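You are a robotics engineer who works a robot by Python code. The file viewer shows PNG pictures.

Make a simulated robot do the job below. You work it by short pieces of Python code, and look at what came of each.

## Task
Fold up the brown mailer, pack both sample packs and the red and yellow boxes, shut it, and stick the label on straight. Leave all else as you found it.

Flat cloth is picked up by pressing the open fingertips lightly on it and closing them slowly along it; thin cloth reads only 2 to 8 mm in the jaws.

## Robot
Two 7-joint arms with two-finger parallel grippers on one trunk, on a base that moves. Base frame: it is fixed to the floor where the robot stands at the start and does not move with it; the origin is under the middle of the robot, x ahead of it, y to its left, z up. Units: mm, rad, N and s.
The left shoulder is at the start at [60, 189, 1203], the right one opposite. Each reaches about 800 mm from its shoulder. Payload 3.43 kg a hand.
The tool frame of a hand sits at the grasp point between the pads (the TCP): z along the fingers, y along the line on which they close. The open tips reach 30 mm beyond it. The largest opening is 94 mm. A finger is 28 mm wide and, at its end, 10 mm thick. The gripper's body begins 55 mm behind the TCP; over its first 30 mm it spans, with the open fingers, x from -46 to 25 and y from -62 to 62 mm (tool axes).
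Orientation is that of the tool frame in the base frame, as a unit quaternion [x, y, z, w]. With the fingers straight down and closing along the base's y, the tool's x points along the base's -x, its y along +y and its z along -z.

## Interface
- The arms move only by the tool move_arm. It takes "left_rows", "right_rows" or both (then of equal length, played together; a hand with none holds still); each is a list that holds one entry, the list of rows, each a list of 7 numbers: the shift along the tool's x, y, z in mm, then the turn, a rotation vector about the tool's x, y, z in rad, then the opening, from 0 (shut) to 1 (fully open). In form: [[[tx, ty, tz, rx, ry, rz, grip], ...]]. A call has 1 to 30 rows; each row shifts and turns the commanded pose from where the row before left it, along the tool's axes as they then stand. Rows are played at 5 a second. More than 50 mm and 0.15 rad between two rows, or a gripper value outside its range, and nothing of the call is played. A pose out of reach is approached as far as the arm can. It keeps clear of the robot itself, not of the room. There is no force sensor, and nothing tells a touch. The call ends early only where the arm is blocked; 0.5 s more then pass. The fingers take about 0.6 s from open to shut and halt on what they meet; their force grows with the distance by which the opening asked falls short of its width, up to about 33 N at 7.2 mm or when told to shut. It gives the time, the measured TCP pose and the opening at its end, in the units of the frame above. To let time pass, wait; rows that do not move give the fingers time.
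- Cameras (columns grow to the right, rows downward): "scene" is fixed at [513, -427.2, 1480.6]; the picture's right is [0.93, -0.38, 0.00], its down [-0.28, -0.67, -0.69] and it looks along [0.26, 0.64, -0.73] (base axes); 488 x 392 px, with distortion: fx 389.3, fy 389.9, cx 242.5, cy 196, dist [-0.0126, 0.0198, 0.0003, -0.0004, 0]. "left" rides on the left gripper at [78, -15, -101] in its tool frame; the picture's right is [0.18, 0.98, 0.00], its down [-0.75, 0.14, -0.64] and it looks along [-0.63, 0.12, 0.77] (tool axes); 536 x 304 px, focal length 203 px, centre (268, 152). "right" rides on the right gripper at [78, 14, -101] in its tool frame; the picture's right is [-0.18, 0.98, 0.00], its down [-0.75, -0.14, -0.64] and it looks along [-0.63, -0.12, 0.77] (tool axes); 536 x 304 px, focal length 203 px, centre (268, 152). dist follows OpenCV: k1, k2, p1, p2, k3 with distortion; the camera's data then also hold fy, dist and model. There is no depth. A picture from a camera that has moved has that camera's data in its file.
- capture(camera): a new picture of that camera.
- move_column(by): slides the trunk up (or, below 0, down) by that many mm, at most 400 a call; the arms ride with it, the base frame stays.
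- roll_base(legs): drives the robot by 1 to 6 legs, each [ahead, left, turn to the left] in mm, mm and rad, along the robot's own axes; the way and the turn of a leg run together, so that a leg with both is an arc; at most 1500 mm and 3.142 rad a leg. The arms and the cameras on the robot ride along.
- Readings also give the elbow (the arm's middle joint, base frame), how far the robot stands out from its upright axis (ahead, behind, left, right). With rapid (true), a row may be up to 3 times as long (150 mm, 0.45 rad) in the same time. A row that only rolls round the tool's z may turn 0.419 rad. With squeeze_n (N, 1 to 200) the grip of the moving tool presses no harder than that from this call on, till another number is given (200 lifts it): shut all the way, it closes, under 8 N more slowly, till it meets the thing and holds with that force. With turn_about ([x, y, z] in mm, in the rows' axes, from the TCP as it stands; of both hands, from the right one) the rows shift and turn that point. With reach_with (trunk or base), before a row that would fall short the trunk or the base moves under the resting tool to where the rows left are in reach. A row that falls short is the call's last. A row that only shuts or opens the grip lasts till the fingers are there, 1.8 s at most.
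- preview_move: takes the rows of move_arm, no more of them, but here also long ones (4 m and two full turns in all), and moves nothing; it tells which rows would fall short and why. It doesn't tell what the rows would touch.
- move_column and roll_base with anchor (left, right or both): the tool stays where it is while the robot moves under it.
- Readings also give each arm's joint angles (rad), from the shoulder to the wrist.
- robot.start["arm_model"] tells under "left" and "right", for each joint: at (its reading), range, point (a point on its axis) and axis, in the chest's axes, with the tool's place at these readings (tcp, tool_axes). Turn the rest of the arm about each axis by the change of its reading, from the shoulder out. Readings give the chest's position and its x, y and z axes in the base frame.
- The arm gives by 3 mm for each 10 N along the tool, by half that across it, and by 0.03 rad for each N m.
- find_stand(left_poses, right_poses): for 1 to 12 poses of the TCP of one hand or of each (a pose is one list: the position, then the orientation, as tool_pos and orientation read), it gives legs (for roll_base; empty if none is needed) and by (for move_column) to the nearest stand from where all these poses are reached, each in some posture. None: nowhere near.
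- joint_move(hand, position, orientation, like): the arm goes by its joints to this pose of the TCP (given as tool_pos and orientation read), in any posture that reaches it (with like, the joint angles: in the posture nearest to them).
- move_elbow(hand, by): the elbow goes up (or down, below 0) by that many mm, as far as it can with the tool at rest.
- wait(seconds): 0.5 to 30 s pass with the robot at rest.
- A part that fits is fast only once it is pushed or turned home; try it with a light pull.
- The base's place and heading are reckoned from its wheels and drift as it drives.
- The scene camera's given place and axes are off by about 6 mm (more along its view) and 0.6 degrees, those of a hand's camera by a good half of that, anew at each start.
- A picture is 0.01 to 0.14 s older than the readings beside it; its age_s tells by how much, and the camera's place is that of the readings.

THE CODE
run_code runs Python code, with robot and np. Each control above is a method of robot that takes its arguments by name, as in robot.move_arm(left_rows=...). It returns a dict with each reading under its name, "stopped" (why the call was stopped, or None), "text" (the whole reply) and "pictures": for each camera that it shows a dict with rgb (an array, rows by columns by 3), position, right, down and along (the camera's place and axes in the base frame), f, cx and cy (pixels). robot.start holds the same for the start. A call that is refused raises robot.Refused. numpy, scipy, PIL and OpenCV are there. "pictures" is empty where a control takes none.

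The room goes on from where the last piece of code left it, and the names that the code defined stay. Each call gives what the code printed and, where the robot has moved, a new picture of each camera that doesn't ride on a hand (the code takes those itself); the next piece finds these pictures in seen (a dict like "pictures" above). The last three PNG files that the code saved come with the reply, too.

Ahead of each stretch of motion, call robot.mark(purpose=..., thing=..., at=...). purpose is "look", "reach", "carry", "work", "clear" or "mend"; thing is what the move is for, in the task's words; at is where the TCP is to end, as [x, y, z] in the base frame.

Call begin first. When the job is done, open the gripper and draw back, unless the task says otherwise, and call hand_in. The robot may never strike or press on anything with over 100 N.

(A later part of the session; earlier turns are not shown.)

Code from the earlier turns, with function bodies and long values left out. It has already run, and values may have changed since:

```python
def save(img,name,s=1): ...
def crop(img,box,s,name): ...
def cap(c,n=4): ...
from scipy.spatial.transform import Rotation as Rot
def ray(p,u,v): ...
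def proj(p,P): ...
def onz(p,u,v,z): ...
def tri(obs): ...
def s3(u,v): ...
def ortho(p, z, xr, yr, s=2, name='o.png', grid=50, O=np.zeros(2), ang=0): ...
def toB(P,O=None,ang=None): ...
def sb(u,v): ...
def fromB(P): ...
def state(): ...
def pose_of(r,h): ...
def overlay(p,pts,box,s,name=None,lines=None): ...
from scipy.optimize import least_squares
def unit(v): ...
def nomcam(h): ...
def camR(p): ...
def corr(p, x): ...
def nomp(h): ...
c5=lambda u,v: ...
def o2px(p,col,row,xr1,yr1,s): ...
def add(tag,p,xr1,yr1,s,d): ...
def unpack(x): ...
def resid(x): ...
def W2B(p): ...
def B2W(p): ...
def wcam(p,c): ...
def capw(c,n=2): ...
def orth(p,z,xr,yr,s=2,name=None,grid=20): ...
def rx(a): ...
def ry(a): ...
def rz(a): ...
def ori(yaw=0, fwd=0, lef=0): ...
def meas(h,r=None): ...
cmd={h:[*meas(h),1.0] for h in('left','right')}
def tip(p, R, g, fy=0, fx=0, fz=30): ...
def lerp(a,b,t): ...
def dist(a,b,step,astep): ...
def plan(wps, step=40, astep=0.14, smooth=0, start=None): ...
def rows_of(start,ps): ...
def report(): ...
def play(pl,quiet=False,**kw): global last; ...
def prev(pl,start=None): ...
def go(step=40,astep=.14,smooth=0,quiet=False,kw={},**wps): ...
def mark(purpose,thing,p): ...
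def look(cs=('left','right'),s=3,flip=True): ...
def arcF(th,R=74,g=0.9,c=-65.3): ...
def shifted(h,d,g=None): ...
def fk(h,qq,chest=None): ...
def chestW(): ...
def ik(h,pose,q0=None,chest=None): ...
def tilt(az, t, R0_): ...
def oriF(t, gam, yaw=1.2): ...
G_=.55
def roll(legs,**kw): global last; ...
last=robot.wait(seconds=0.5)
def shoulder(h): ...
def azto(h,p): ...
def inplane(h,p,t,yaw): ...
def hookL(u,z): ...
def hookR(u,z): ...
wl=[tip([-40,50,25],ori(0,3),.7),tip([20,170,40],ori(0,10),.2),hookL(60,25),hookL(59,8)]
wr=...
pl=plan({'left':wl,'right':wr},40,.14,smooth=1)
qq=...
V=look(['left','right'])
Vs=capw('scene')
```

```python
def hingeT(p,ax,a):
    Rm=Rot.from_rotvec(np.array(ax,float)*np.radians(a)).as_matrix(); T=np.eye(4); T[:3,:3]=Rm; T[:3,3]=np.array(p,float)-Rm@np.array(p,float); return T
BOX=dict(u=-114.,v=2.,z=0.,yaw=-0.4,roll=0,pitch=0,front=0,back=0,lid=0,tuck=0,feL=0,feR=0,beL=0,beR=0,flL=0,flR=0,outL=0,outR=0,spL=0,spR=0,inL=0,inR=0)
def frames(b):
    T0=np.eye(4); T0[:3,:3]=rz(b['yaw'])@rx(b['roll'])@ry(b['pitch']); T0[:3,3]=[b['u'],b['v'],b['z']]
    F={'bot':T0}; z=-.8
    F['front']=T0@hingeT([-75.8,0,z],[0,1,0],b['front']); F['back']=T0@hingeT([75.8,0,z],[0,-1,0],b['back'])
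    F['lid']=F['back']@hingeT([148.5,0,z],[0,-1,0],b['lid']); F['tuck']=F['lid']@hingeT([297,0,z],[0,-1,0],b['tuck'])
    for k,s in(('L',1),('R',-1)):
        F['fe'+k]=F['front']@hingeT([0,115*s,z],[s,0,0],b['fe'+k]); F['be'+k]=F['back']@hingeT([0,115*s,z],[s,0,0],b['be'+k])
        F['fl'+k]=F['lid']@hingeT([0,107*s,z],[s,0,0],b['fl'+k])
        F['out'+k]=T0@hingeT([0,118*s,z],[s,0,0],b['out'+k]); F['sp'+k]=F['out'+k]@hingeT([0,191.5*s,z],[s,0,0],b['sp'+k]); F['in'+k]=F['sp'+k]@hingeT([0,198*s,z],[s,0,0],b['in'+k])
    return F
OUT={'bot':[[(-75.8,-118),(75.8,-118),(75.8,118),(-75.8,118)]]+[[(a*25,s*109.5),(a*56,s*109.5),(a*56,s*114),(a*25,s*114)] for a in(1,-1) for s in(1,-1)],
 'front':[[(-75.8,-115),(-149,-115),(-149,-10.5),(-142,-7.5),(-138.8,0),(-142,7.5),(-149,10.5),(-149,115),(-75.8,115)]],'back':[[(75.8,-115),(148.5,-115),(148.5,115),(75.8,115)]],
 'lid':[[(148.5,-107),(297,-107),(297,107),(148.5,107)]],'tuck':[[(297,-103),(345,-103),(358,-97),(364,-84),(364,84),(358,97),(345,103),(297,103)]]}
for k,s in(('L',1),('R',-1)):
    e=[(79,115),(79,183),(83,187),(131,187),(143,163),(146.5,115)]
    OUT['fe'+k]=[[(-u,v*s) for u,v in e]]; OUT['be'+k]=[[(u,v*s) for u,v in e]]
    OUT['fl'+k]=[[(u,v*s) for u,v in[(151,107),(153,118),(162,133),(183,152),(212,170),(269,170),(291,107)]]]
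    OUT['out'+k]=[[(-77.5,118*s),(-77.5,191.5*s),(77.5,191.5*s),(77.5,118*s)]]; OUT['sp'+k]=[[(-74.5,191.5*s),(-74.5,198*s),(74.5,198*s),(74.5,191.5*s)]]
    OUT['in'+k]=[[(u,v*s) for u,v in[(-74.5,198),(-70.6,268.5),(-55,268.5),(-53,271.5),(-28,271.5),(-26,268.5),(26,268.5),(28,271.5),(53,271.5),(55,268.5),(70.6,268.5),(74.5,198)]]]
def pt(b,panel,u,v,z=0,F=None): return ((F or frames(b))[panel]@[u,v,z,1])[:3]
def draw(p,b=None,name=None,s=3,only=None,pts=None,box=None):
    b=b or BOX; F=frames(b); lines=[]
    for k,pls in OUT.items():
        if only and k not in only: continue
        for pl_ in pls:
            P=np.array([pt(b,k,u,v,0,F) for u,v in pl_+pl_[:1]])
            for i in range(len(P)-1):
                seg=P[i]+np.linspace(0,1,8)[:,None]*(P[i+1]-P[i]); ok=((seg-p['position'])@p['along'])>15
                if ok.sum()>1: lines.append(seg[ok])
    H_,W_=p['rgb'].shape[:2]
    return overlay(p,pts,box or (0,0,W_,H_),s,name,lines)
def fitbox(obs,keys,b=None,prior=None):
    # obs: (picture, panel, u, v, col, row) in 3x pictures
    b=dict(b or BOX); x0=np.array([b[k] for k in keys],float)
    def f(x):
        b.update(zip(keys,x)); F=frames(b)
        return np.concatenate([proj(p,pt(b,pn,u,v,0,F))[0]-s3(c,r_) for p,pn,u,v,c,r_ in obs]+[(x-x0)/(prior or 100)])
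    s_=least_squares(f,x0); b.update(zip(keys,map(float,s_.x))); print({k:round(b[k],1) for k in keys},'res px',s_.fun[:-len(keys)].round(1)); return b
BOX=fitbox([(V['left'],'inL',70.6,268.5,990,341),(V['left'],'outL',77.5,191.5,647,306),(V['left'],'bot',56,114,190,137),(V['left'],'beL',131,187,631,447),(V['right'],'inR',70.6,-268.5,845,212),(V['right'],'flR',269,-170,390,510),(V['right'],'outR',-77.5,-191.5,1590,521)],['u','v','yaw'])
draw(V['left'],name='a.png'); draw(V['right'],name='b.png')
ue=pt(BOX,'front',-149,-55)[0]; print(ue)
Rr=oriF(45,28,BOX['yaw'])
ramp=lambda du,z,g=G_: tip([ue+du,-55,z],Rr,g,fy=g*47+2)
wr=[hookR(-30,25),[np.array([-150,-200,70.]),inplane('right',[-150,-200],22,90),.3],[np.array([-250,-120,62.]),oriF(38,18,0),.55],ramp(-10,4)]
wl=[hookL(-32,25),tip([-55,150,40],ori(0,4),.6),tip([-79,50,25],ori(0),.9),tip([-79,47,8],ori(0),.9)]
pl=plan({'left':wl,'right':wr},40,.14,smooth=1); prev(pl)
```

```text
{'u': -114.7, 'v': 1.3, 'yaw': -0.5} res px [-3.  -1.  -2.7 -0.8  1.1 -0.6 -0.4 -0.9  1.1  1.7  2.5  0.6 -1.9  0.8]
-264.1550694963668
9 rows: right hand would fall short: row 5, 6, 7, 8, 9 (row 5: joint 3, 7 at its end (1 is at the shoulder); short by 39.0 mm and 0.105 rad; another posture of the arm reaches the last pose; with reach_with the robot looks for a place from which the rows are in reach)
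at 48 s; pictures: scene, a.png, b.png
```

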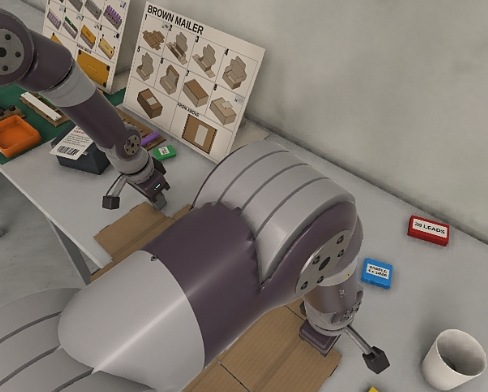

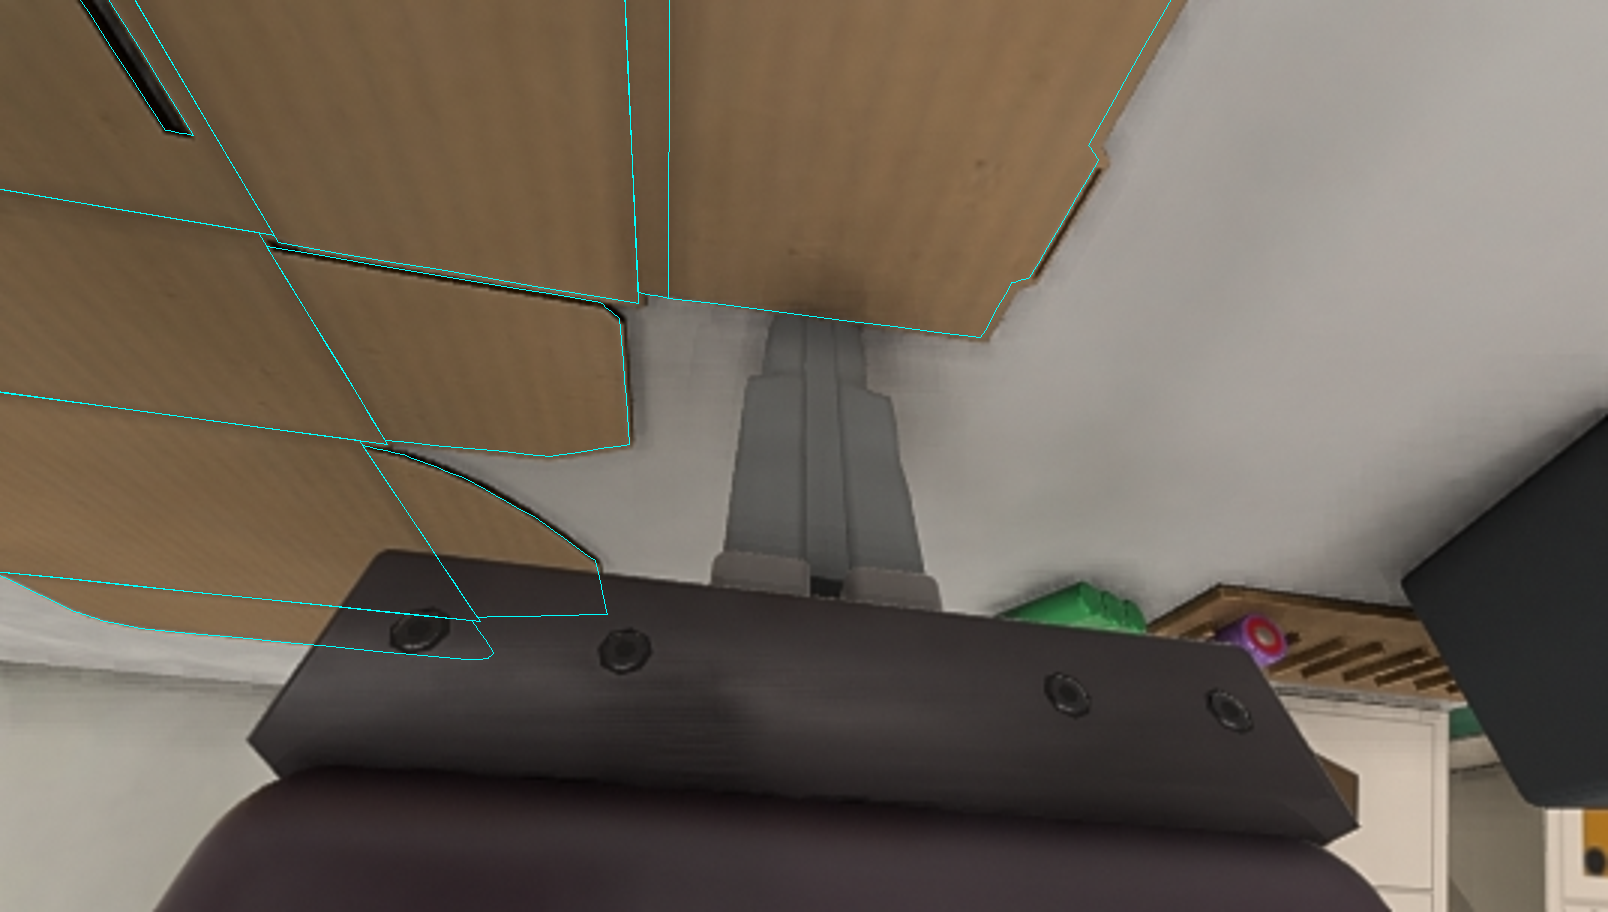

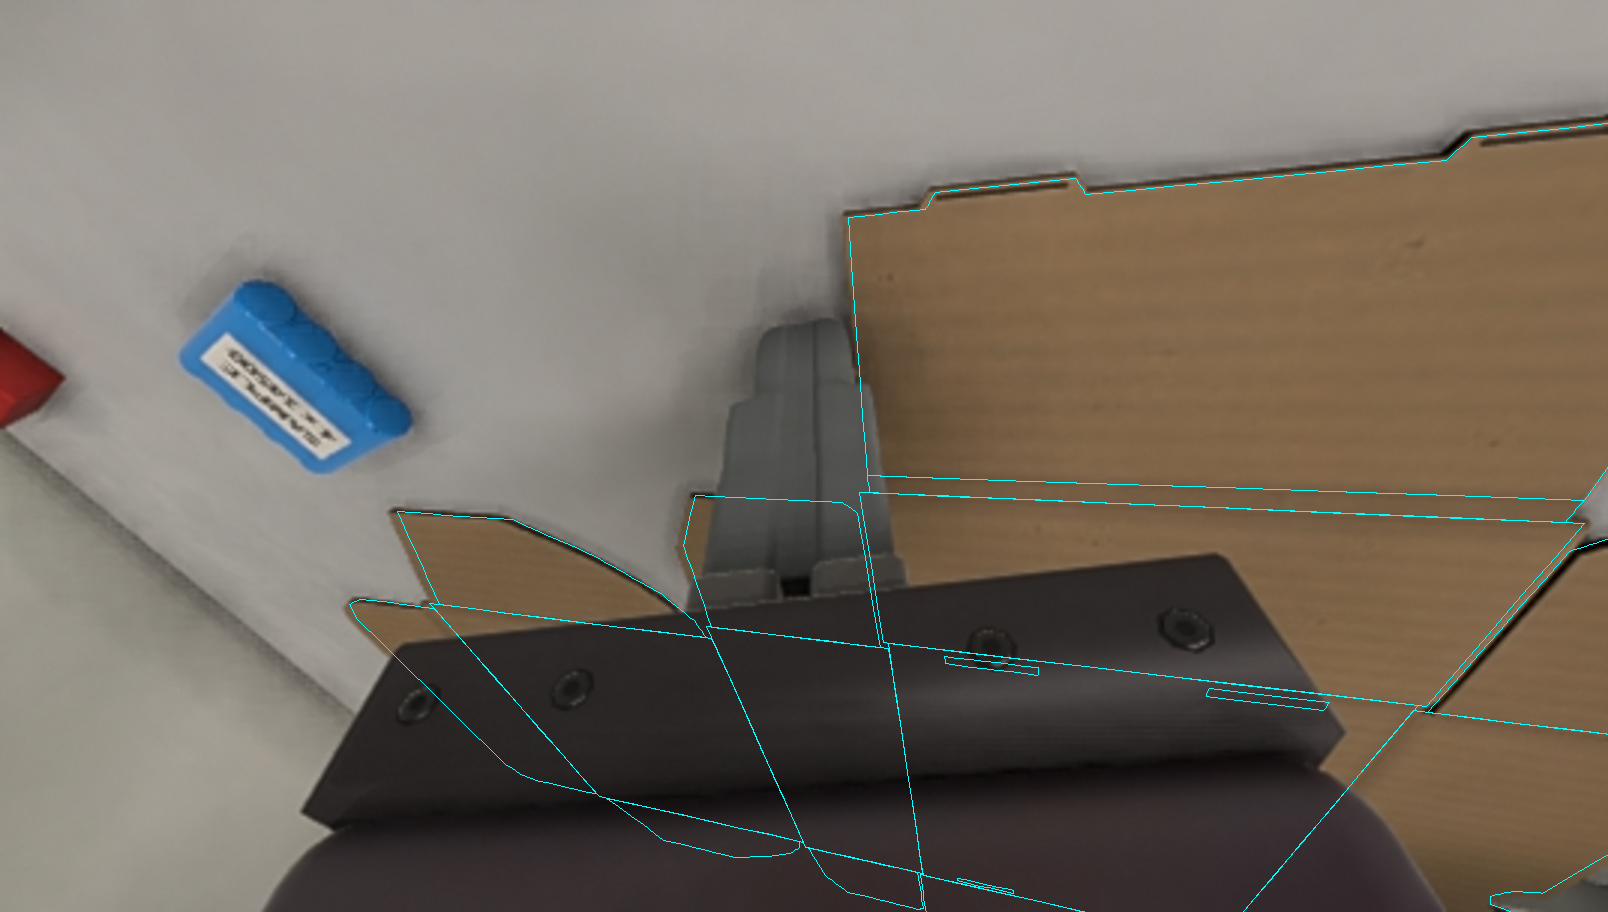

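```python
def qplane(h,p,t,yaw,lat=0):
    az=azto(h,p); return [np.array(p,float),rz(az)@ry(-t)@rx(lat)@rz(-az)@ori(yaw),0]
ok=None
for t1,lat in((25,0),(30,0),(25,1),(25,-1),(35,0)):
    w0=hookR(-30,25); w0[1]=qplane('right',w0[0],14,90,lat*.3)[1]
    w1=qplane('right',[-110,-222,70],t1,90,lat); w1[2]=.2
    wr=[w0,w1,[np.array([-240,-130,62.]),oriF(38,16,0),.55],ramp(-10,4)]
    pl=plan({'left':wl,'right':wr},36,.14,smooth=1); r=prev(pl)
    if 'every row' in r['text'] and ok is None: ok=pl
```

```text
10 rows: right hand would fall short: row 10 (row 10: the arm would meet the robot's body; short by 33.0 mm and 0.105 rad; another posture of the arm reaches the last pose; with reach_with the robot looks for a place from which the rows are in reach)
10 rows: right hand would fall short: row 10 (row 10: the arm would meet the robot's body; short by 31.0 mm and 0.105 rad; another posture of the arm reaches the last pose; with reach_with the robot looks for a place from which the rows are in reach)
10 rows: right hand would fall short: row 4, 5, 6, 7, 8, 9, 10 (row 4: joint 3, 7 at its end (1 is at the shoulder); short by 13.0 mm and 0.035 rad; another posture of the arm reaches the last pose; with reach_with the robot looks for a place from which the rows are in reach)
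10 rows: right hand would fall short: row 10 (row 10: the arm would meet the robot's body; short by 33.0 mm and 0.105 rad; the last pose is in reach with the trunk moved by 50.0 mm; with reach_with the robot looks for a place from which the rows are in reach)
10 rows: right hand would fall short: row 10 (row 10: the arm would meet the robot's body; short by 32.0 mm and 0.105 rad; another posture of the arm reaches the last pose; with reach_with the robot looks for a place from which the rows are in reach)
at 48 s; pictures: scene
```

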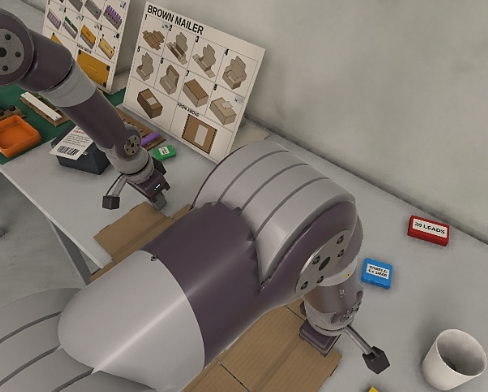

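```python
uc=pt(BOX,'bot',-75.8,-65)[0]; ue=uc-73.2
def frontpose(th,t,g,s_=29,off=0,gam=28,v=-65):
    # wall at th, finger t from the vertical; the wall's edge lies on the lower pad, s_ from its tip
    E=np.array([uc-73.2*np.cos(np.radians(th)),v,-1.6+73.2*np.sin(np.radians(th))])
    d=np.array([np.sin(np.radians(t)),0,-np.cos(np.radians(t))]); n=np.array([np.cos(np.radians(t)),0,np.sin(np.radians(t))])
    return tip(E+d*s_-n*off,oriF(t,gam,BOX['yaw']),g,fy=g*47+2*min(1,g*5))
for t in (38,35):
    w0=hookR(-30,25); w0[1]=qplane('right',w0[0],14,90,-.2)[1]
    w1=qplane('right',[-110,-222,70],27,90,-.5); w1[2]=.2
    wr=[w0,w1,[np.array([-235,-130,66.]),oriF(t-4,16,0),.55],frontpose(0,t,.55,-6,6)]
    pl=plan({'left':wl,'right':wr},36,.14,smooth=1)
    pl2=plan({'right':[frontpose(0,t,.55,29,5)]+[frontpose(a,t,.55) for a in(0,15,30,90-t)]},30,start={'right':pl['right'][-1]})
    print(t); prev({'right':pl['right']+pl2['right']})
```

```text
38
14 rows: every row is in reach
35
14 rows: every row is in reach
at 48 s; pictures: scene
```

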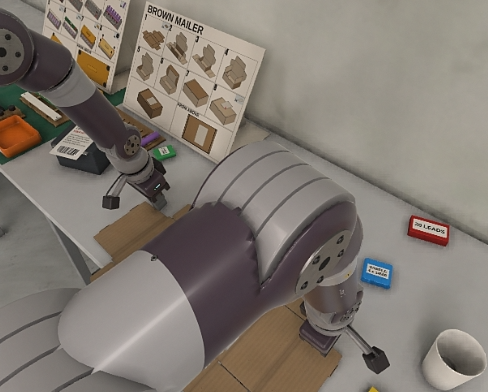

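```python
t=38; G_=.68
w0=hookR(-30,25); w0[1]=qplane('right',w0[0],14,90,-.2)[1]
w1=qplane('right',[-110,-222,70],27,90,-.5); w1[2]=.2
wr=[w0,w1,[np.array([-235,-130,66.]),oriF(t-4,16,0),.55],frontpose(0,t,G_,-6,6)]
wl[-1]=tip([-79,47,3],ori(0),.9)
pl=plan({'left':wl,'right':wr},36,.14,smooth=1); r=prev(pl)
if 'every row' in r['text']:
    mark('reach','brown mailer front wall',frontpose(0,t,G_,29,5)[0])
    play(pl)
    V=look(['left','right']); draw(V['right'],name='right.png'); draw(V['left'],name='left.png')
```

```text
10 rows: every row is in reach
left tcp [-79.1  44.9  32.5] err [-0.1 -2.1 -0.5] rot [0.2 0.2 0. ] w 84.2 q [-0.34  1.1   0.32  1.2  -0.    0.52  0.35]
right tcp [-265.1  -79.9   44. ] err [-2.8 -0.7  2.8] rot [ 0.1 -0.  -0. ] w 63.8 q [ 0.    1.17  0.47  2.25 -0.49 -1.43 -1.49]
at 51 s; pictures: scene, right.png, left.png
```

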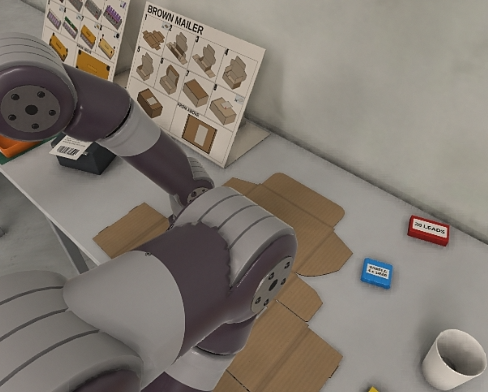

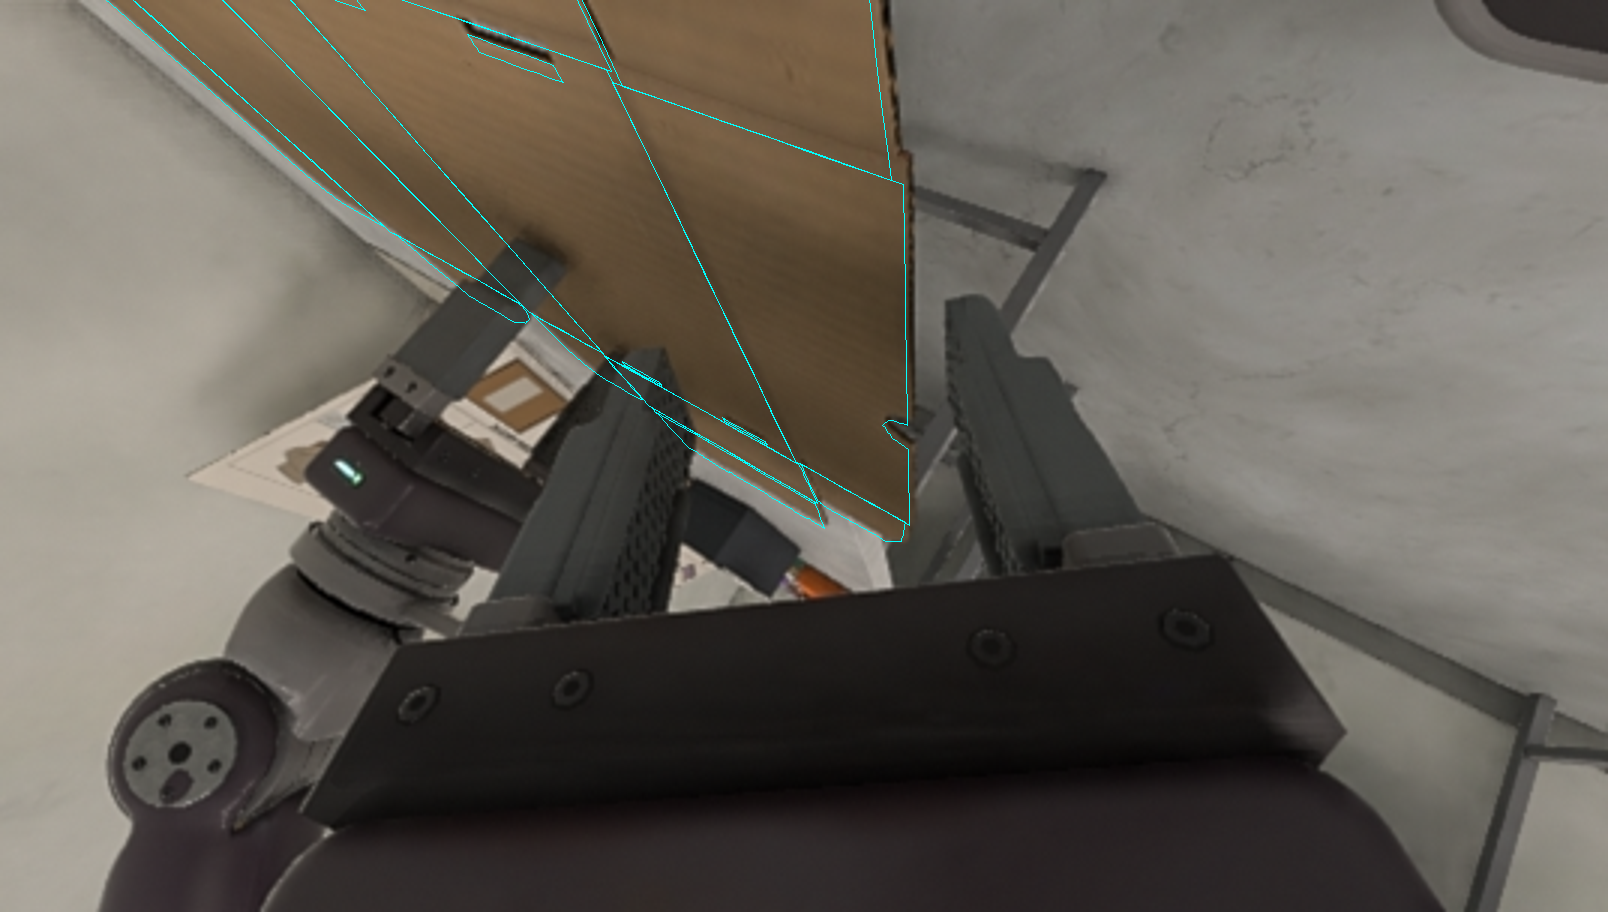

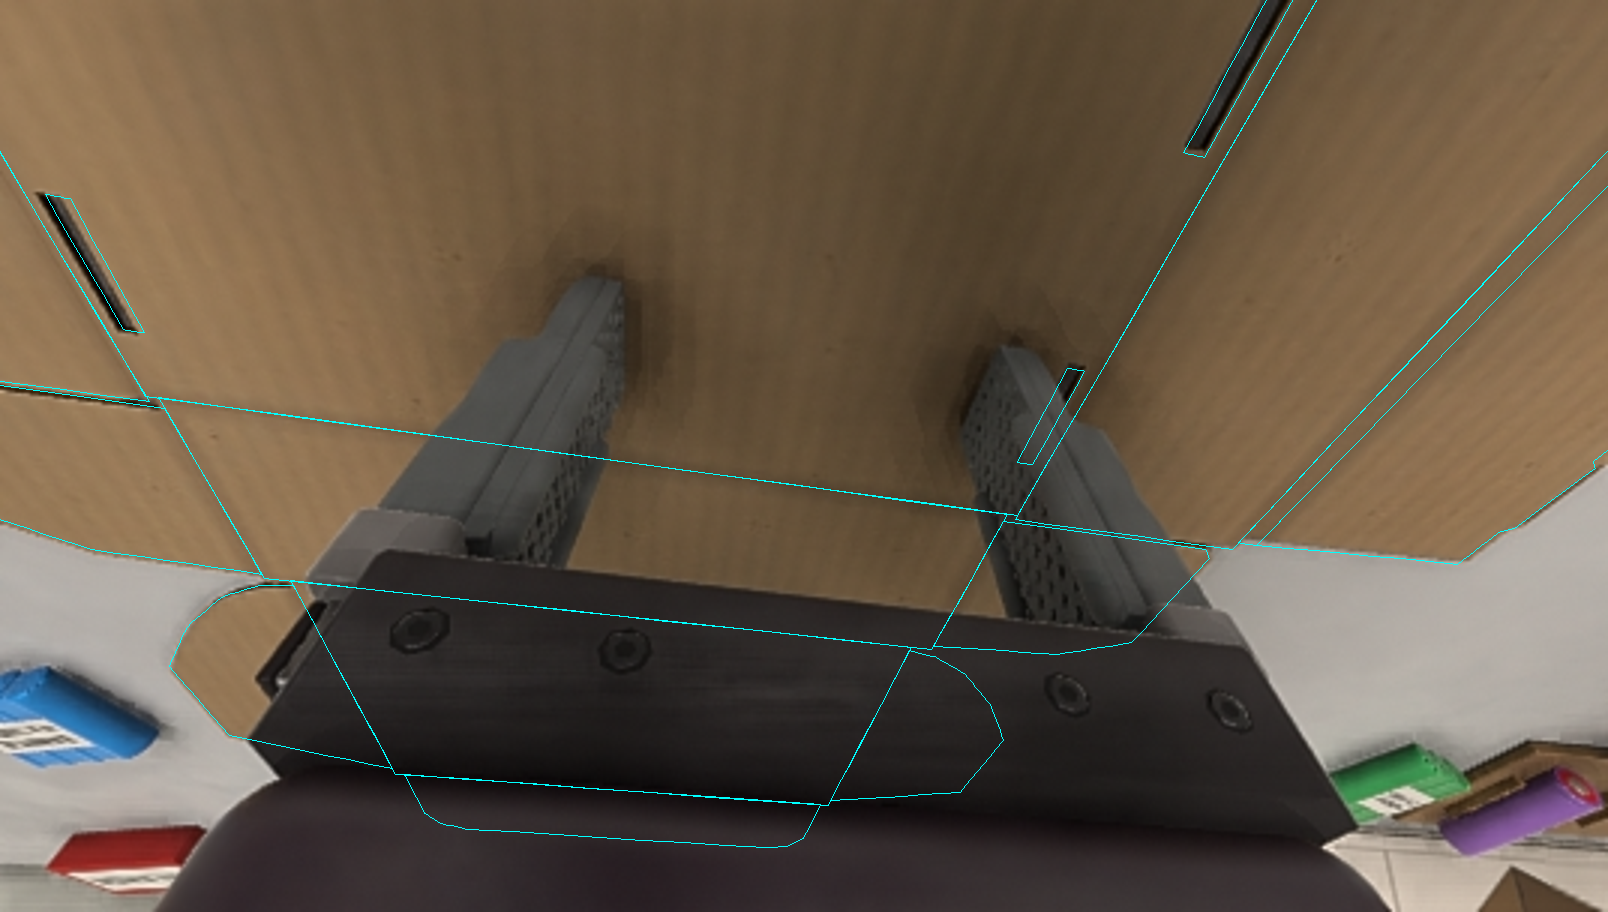

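```python
cmd['right'][0]=cmd['right'][0]+[-2.3,-.5,2.5]; cmd['left'][0]=cmd['left'][0]+[-.5,-1.4,-.6]
mark('work','fold up the front wall',frontpose(52,38,G_)[0])
go(right=[frontpose(0,38,G_,29,5)],left=[tip([-79,47,-4.5],ori(0),.9)],step=14)
go(right=[frontpose(a,38,G_,29,0) for a in(0,10,20,30,40,52)],step=9)
V=look(['right']); BOX['front']=52; draw(V['right'],name='right.png',only=['bot','front','feR','feL'])
```

```text
left tcp [-79.3  45.9  29.2] err [-0.3 -1.1  3.7] rot [0.  0.1 0. ] w 84.5 q [-0.33  1.11  0.32  1.2   0.    0.52  0.34]
right tcp [-240.4  -78.8   14.6] err [-0.4  0.4  0.3] rot [0.2 0.  0. ] w 63.8 q [-0.    1.25  0.42  2.12 -0.5  -1.34 -1.44]
left tcp [-76.2  46.3  31.2] err [ 2.8 -0.7  5.7] rot [0.  0.1 0.6] w 84.0 q [-0.33  1.11  0.32  1.19  0.    0.52  0.35]
right tcp [-210.7  -80.    74.4] err [-2.8 -0.8 -0.6] rot [ 0.2  0.2 -0.1] w 64.7 q [-0.01  1.02  0.36  2.26 -0.52 -1.21 -1.36]
at 54 s; pictures: scene, right.png
```

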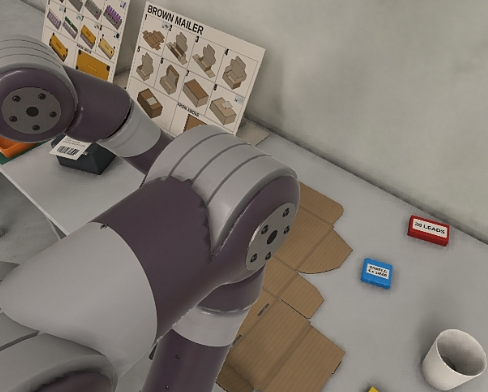

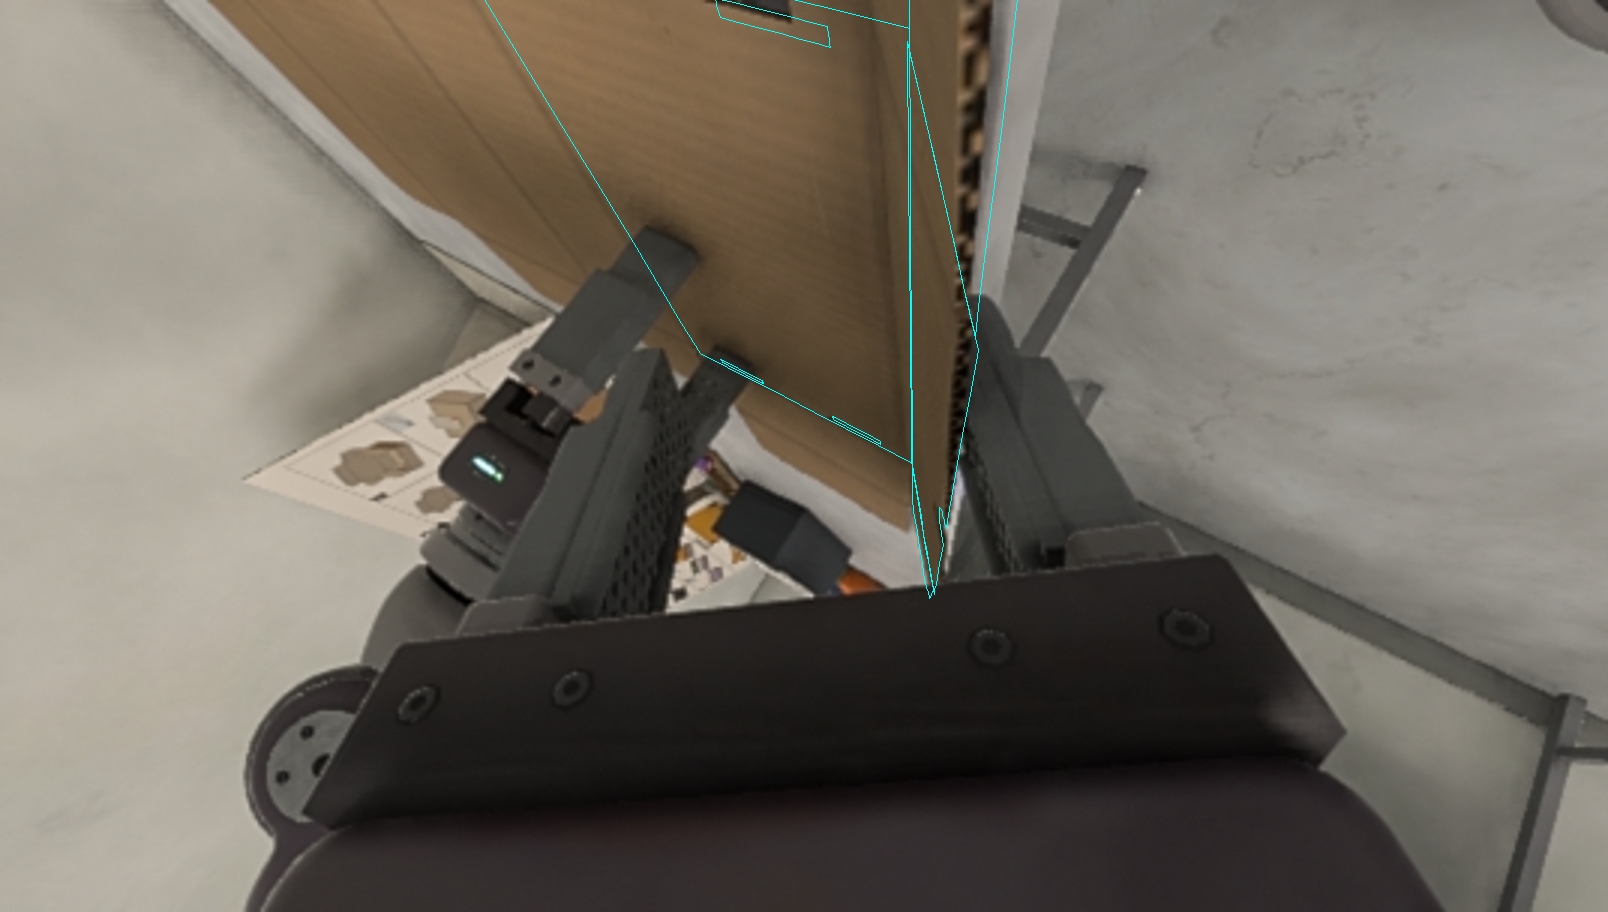

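```python
V=look(['left','right','scene']); draw(V['left'],name='left.png'); draw(V['scene'],name='scene.png')
```

```text
at 54 s; pictures: right.png, left.png, scene.png
```

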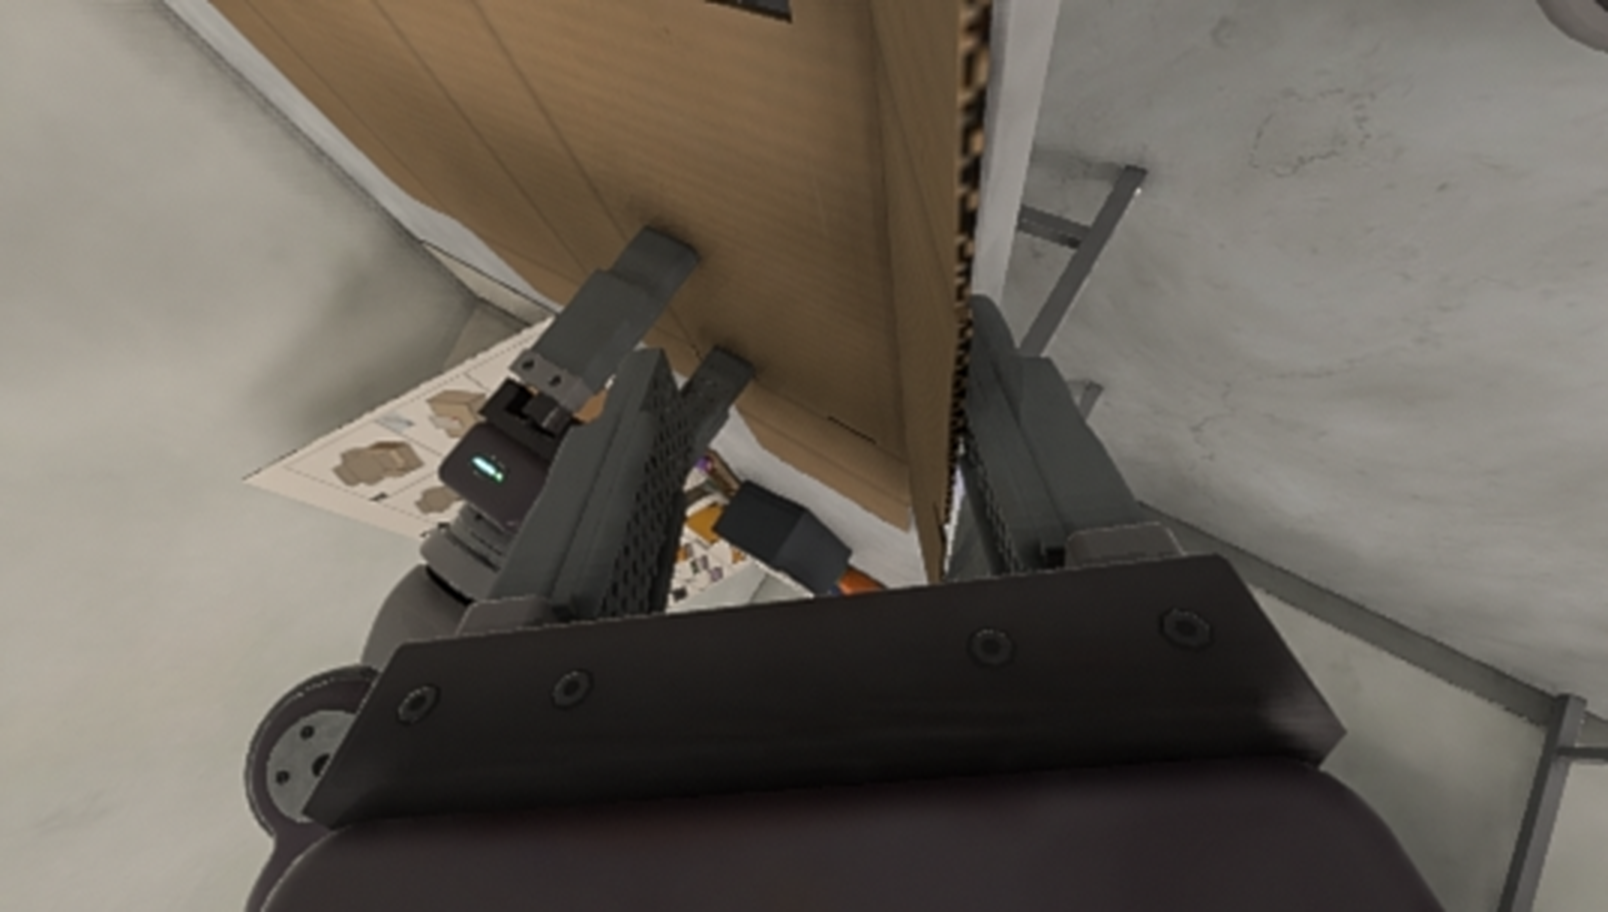

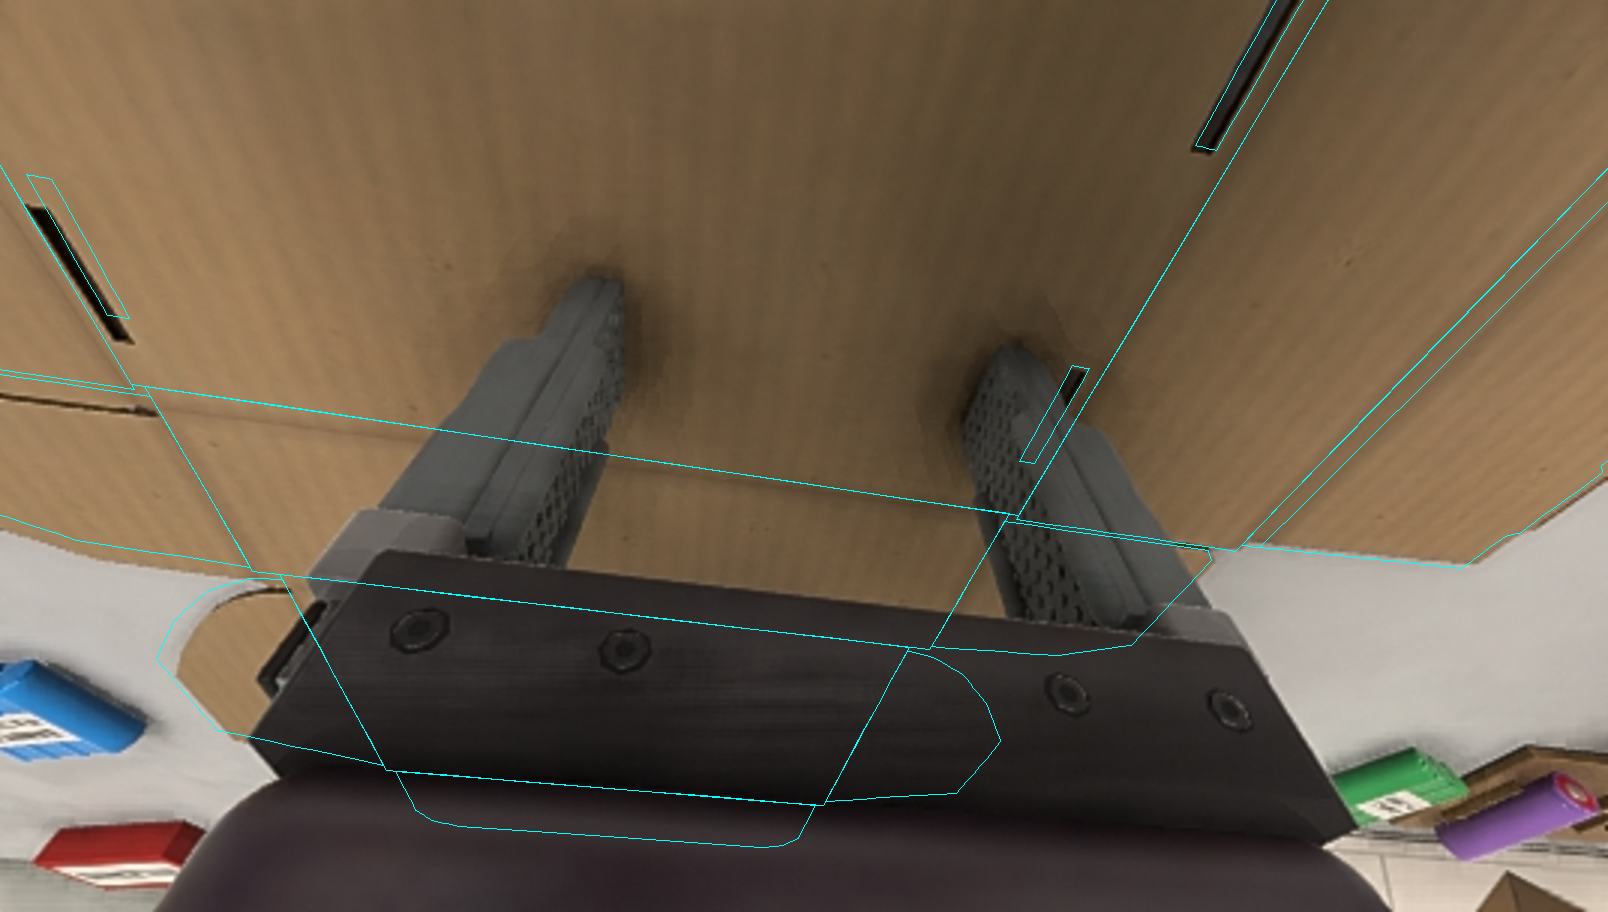

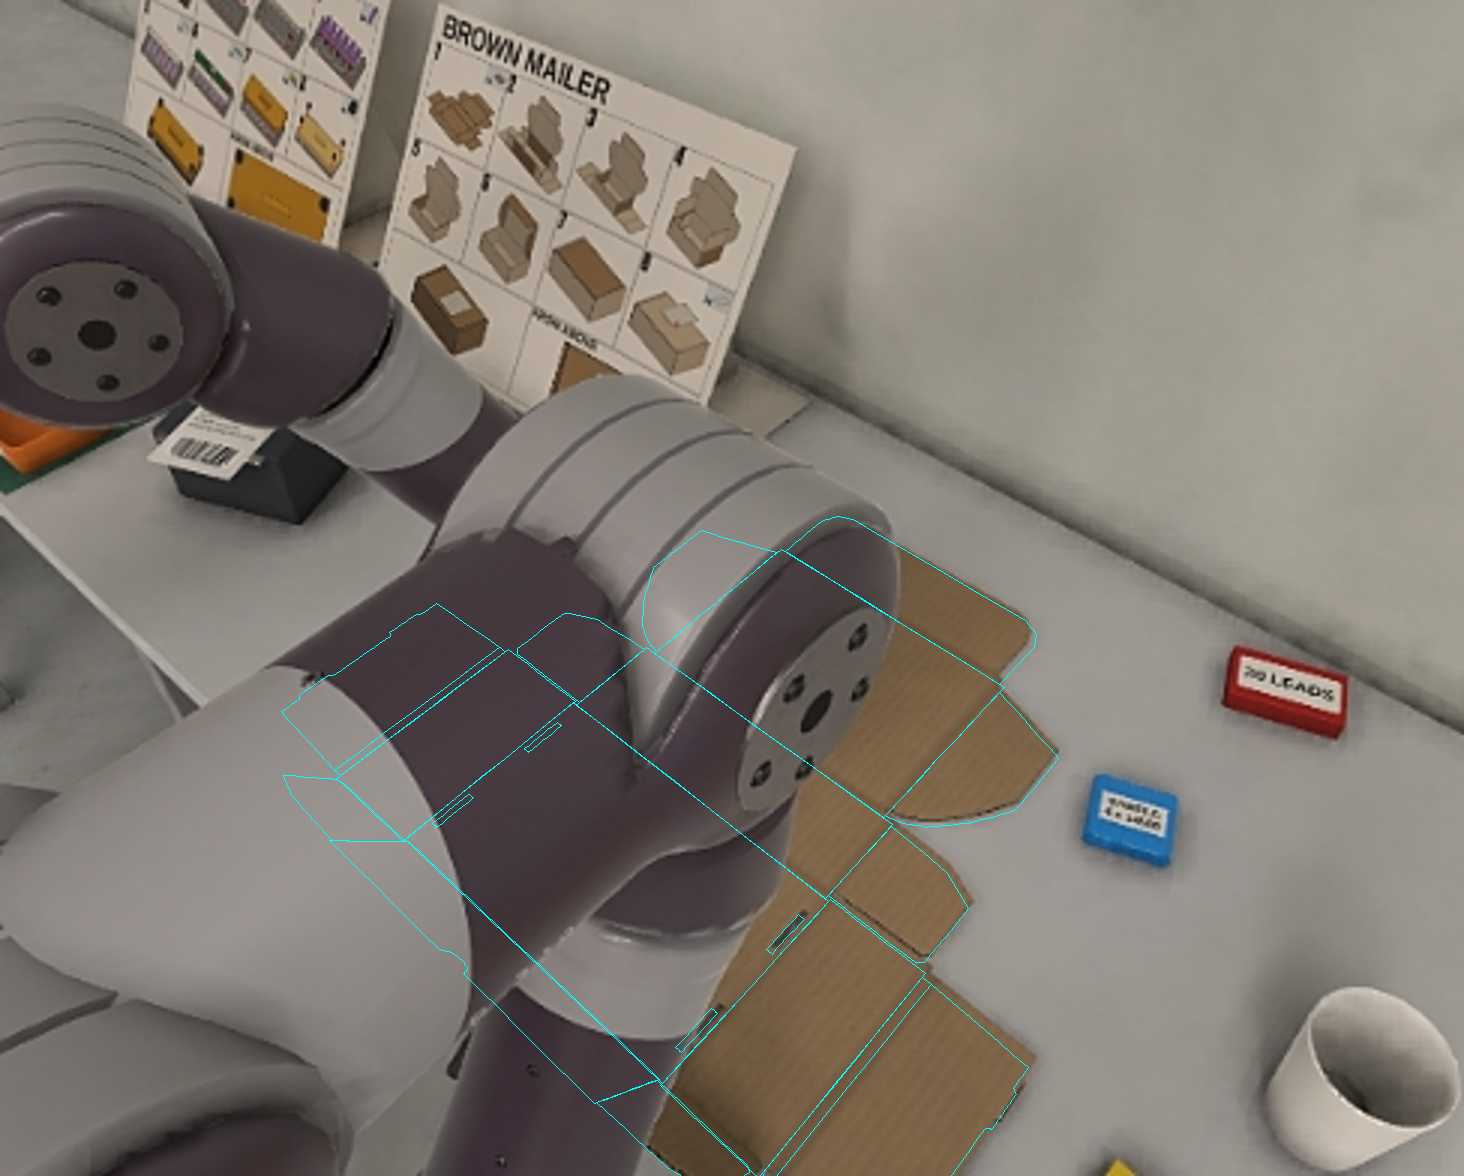

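```python
Lp,Sp,Rp=V['left'],V['scene'],V['right']
BOX=fitbox([(Lp,'bot',25,-111.75,37,206),(Lp,'bot',56,-111.75,124,343),(Lp,'bot',-25,111.75,1202,152),(Lp,'bot',25,111.75,1078,370),(Lp,'bot',75.8,-115,157,412),(Sp,'inR',70.6,-268.5,1036,1057),(Sp,'flR',269,-170,1056,749),(Sp,'beR',131,-187,972,900)],['u','v','yaw','z'])
BOX['z']=0
draw(Rp,name='right.png',only=['bot','front','feR','feL'])
P,Rm=meas('right'); F=frames(BOX)
for a in (45,50,55):
    b=dict(BOX,front=a); T=np.linalg.inv(frames(b)['front'])
    print(a,[ (T@[*(P+Rm@[0,last['right_width']/2+2,z]),1])[:3].round(1) for z in(30,0)])
def pinch(b,panel,u,v,Rloc,g=0.,dz=-.8):
    # tip centre on the panel's mid-plane at flat (u,v); Rloc = tool axes in the flat blank's axes
    T=frames(b)[panel]; return tip((T@[u,v,dz,1])[:3],T[:3,:3]@Rloc,g)
RlF=ry(-90)@rx(28)@ori(90)
FP=lambda th,g=0.,b=None: pinch(dict(b or BOX,front=th),'front',-75.8-43,-68,RlF,g)
print(FP(52),cmd['right'])
prev(plan({'right':[FP(a) for a in(52,70,90,110,125)]},30,.12))
```

```text
{'u': -111.8, 'v': -0.1, 'yaw': 0.8, 'z': 1.9} res px [ 1.6  0.3 -0.2 -0.3 -0.4 -0.5  0.8  0.8 -2.1 -1.2  0.3 -0.9  0.8 -0.6  0.4 -0.7]
45 [array([-123.9,  -64. ,   -1.9]), array([-150.4,  -77.7,    1.2])]
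50 [array([-123.6,  -64. ,   -6.1]), array([-150.3,  -77.7,   -5.4])]
55 [array([-123. ,  -64. ,  -10.2]), array([-149.6,  -77.7,  -11.8])]
[array([-229.19 ,  -83.883,   53.958]), array([[ 0.302, -0.788,  0.537],
       [-0.879, -0.012,  0.477],
       [-0.37 , -0.616, -0.696]]), 0.0] [array([-207.914,  -79.169,   75.011]), array([[ 0.282, -0.788,  0.547],
       [-0.885,  0.006,  0.465],
       [-0.37 , -0.616, -0.696]]), np.float64(0.68)]
13 rows: every row is in reach
at 54 s; pictures: scene, right.png
```

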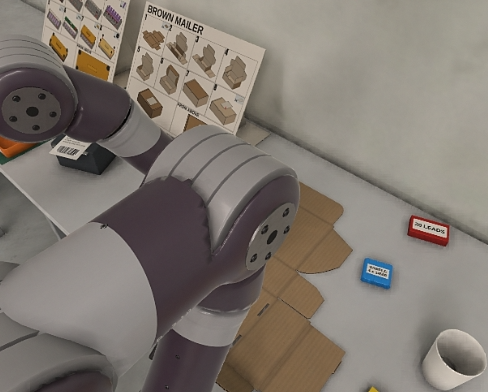

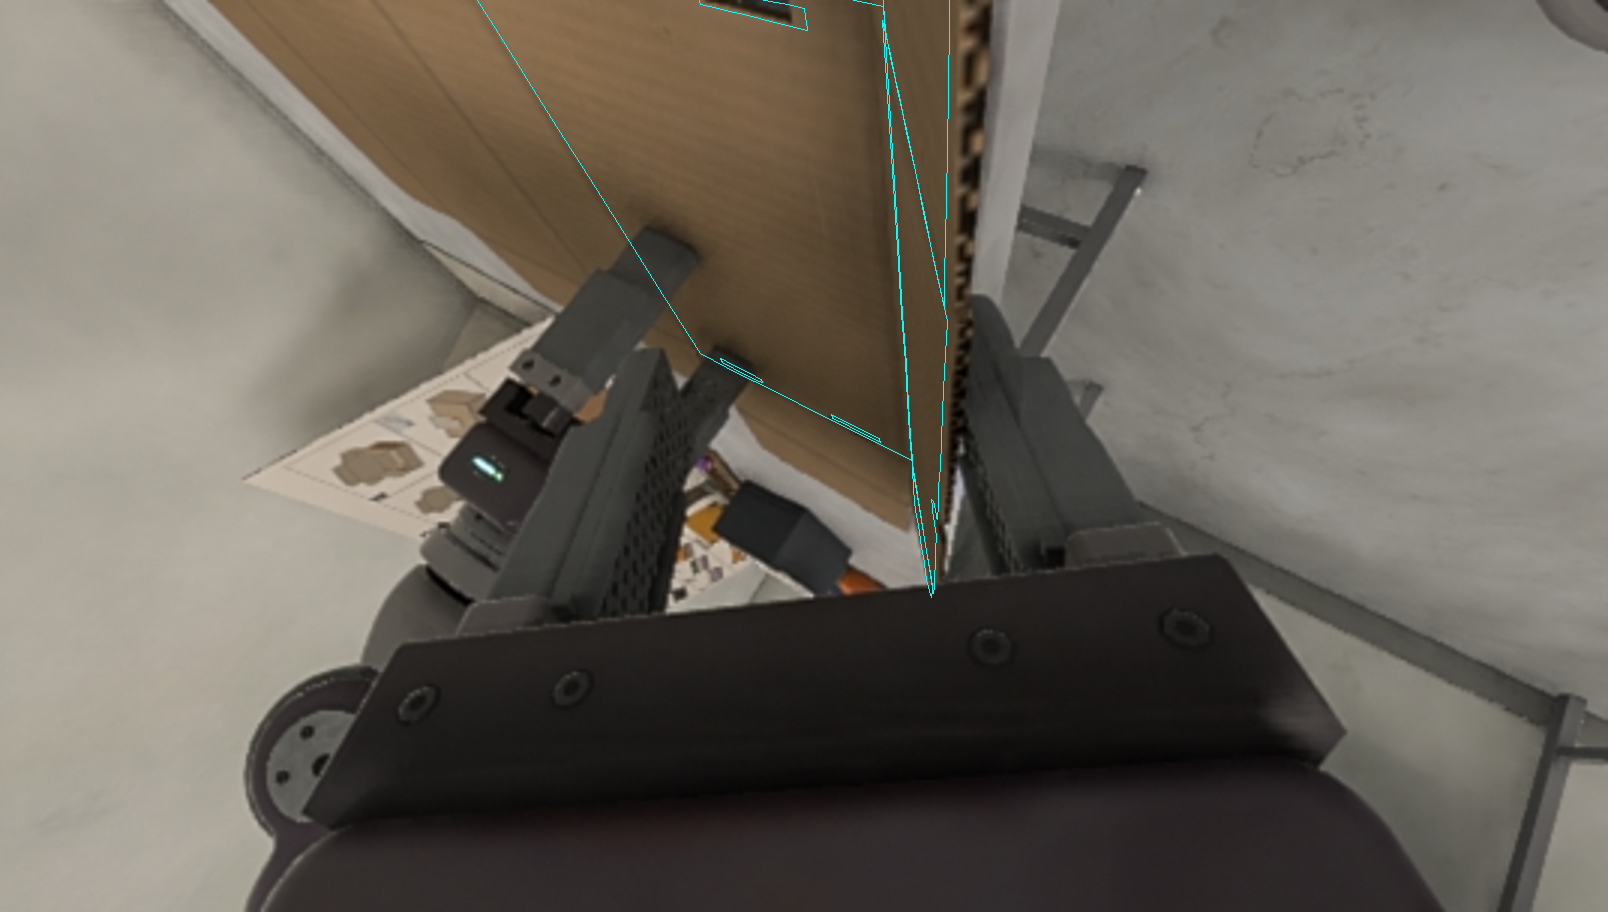

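```python
mark('work','fold up the front wall',FP(115)[0])
go(left=[tip([-77.5,47,-7],ori(0.5),.9)]*1,right=[lerp(cmd['right'],FP(80),.2)],step=8,quiet=True)
go(right=[FP(80)],astep=.08)
go(right=[FP(a) for a in(90,100,108,115)],astep=.1)
V=look(['right']); draw(V['right'],dict(BOX,front=115),name='a.png',only=['bot','front','feR','feL'])
go(right=[FP(a,g) for a,g in((108,0),(100,.2),(90,.55))],astep=.1)
V=look(['right']); BOX['front']=90; draw(V['right'],name='right.png',only=['bot','front','feR','feL'])
```

```text
left tcp [-76.5  45.9  30.8] err [ 1.  -1.1  7.8] rot [-0.1 -0.2  0.7] w 83.9 q [-0.33  1.12  0.31  1.18  0.    0.53  0.36]
right tcp [-199.7  -81.9   70.6] err [-1.3  1.5  3. ] rot [ 0.2 -0.5 -0.1] w 6.3 q [ 0.01  1.    0.09  2.17 -1.09 -0.57 -0.59]
left tcp [-76.6  45.9  30.8] err [ 0.9 -1.1  7.8] rot [ 0.1 -0.2  0.6] w 83.9 q [-0.33  1.11  0.31  1.18  0.    0.52  0.36]
right tcp [-155.   -80.8   66.3] err [2.1 2.  4.1] rot [-0.2 -0.5 -0.3] w 6.3 q [-0.    1.33 -0.22  1.66 -2.52 -0.92  1.14]
left tcp [-76.6  45.9  30.8] err [ 0.9 -1.1  7.8] rot [ 0.1 -0.1  0.5] w 83.9 q [-0.33  1.11  0.31  1.18  0.    0.52  0.35]
right tcp [-186.7  -82.8   70.1] err [-0.3  0.4  1.4] rot [ 0.2  0.2 -0.1] w 52.3 q [ 0.01  1.08 -0.04  2.07 -1.66 -0.49  0.07]
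at 60 s; pictures: scene, a.png, right.png
```

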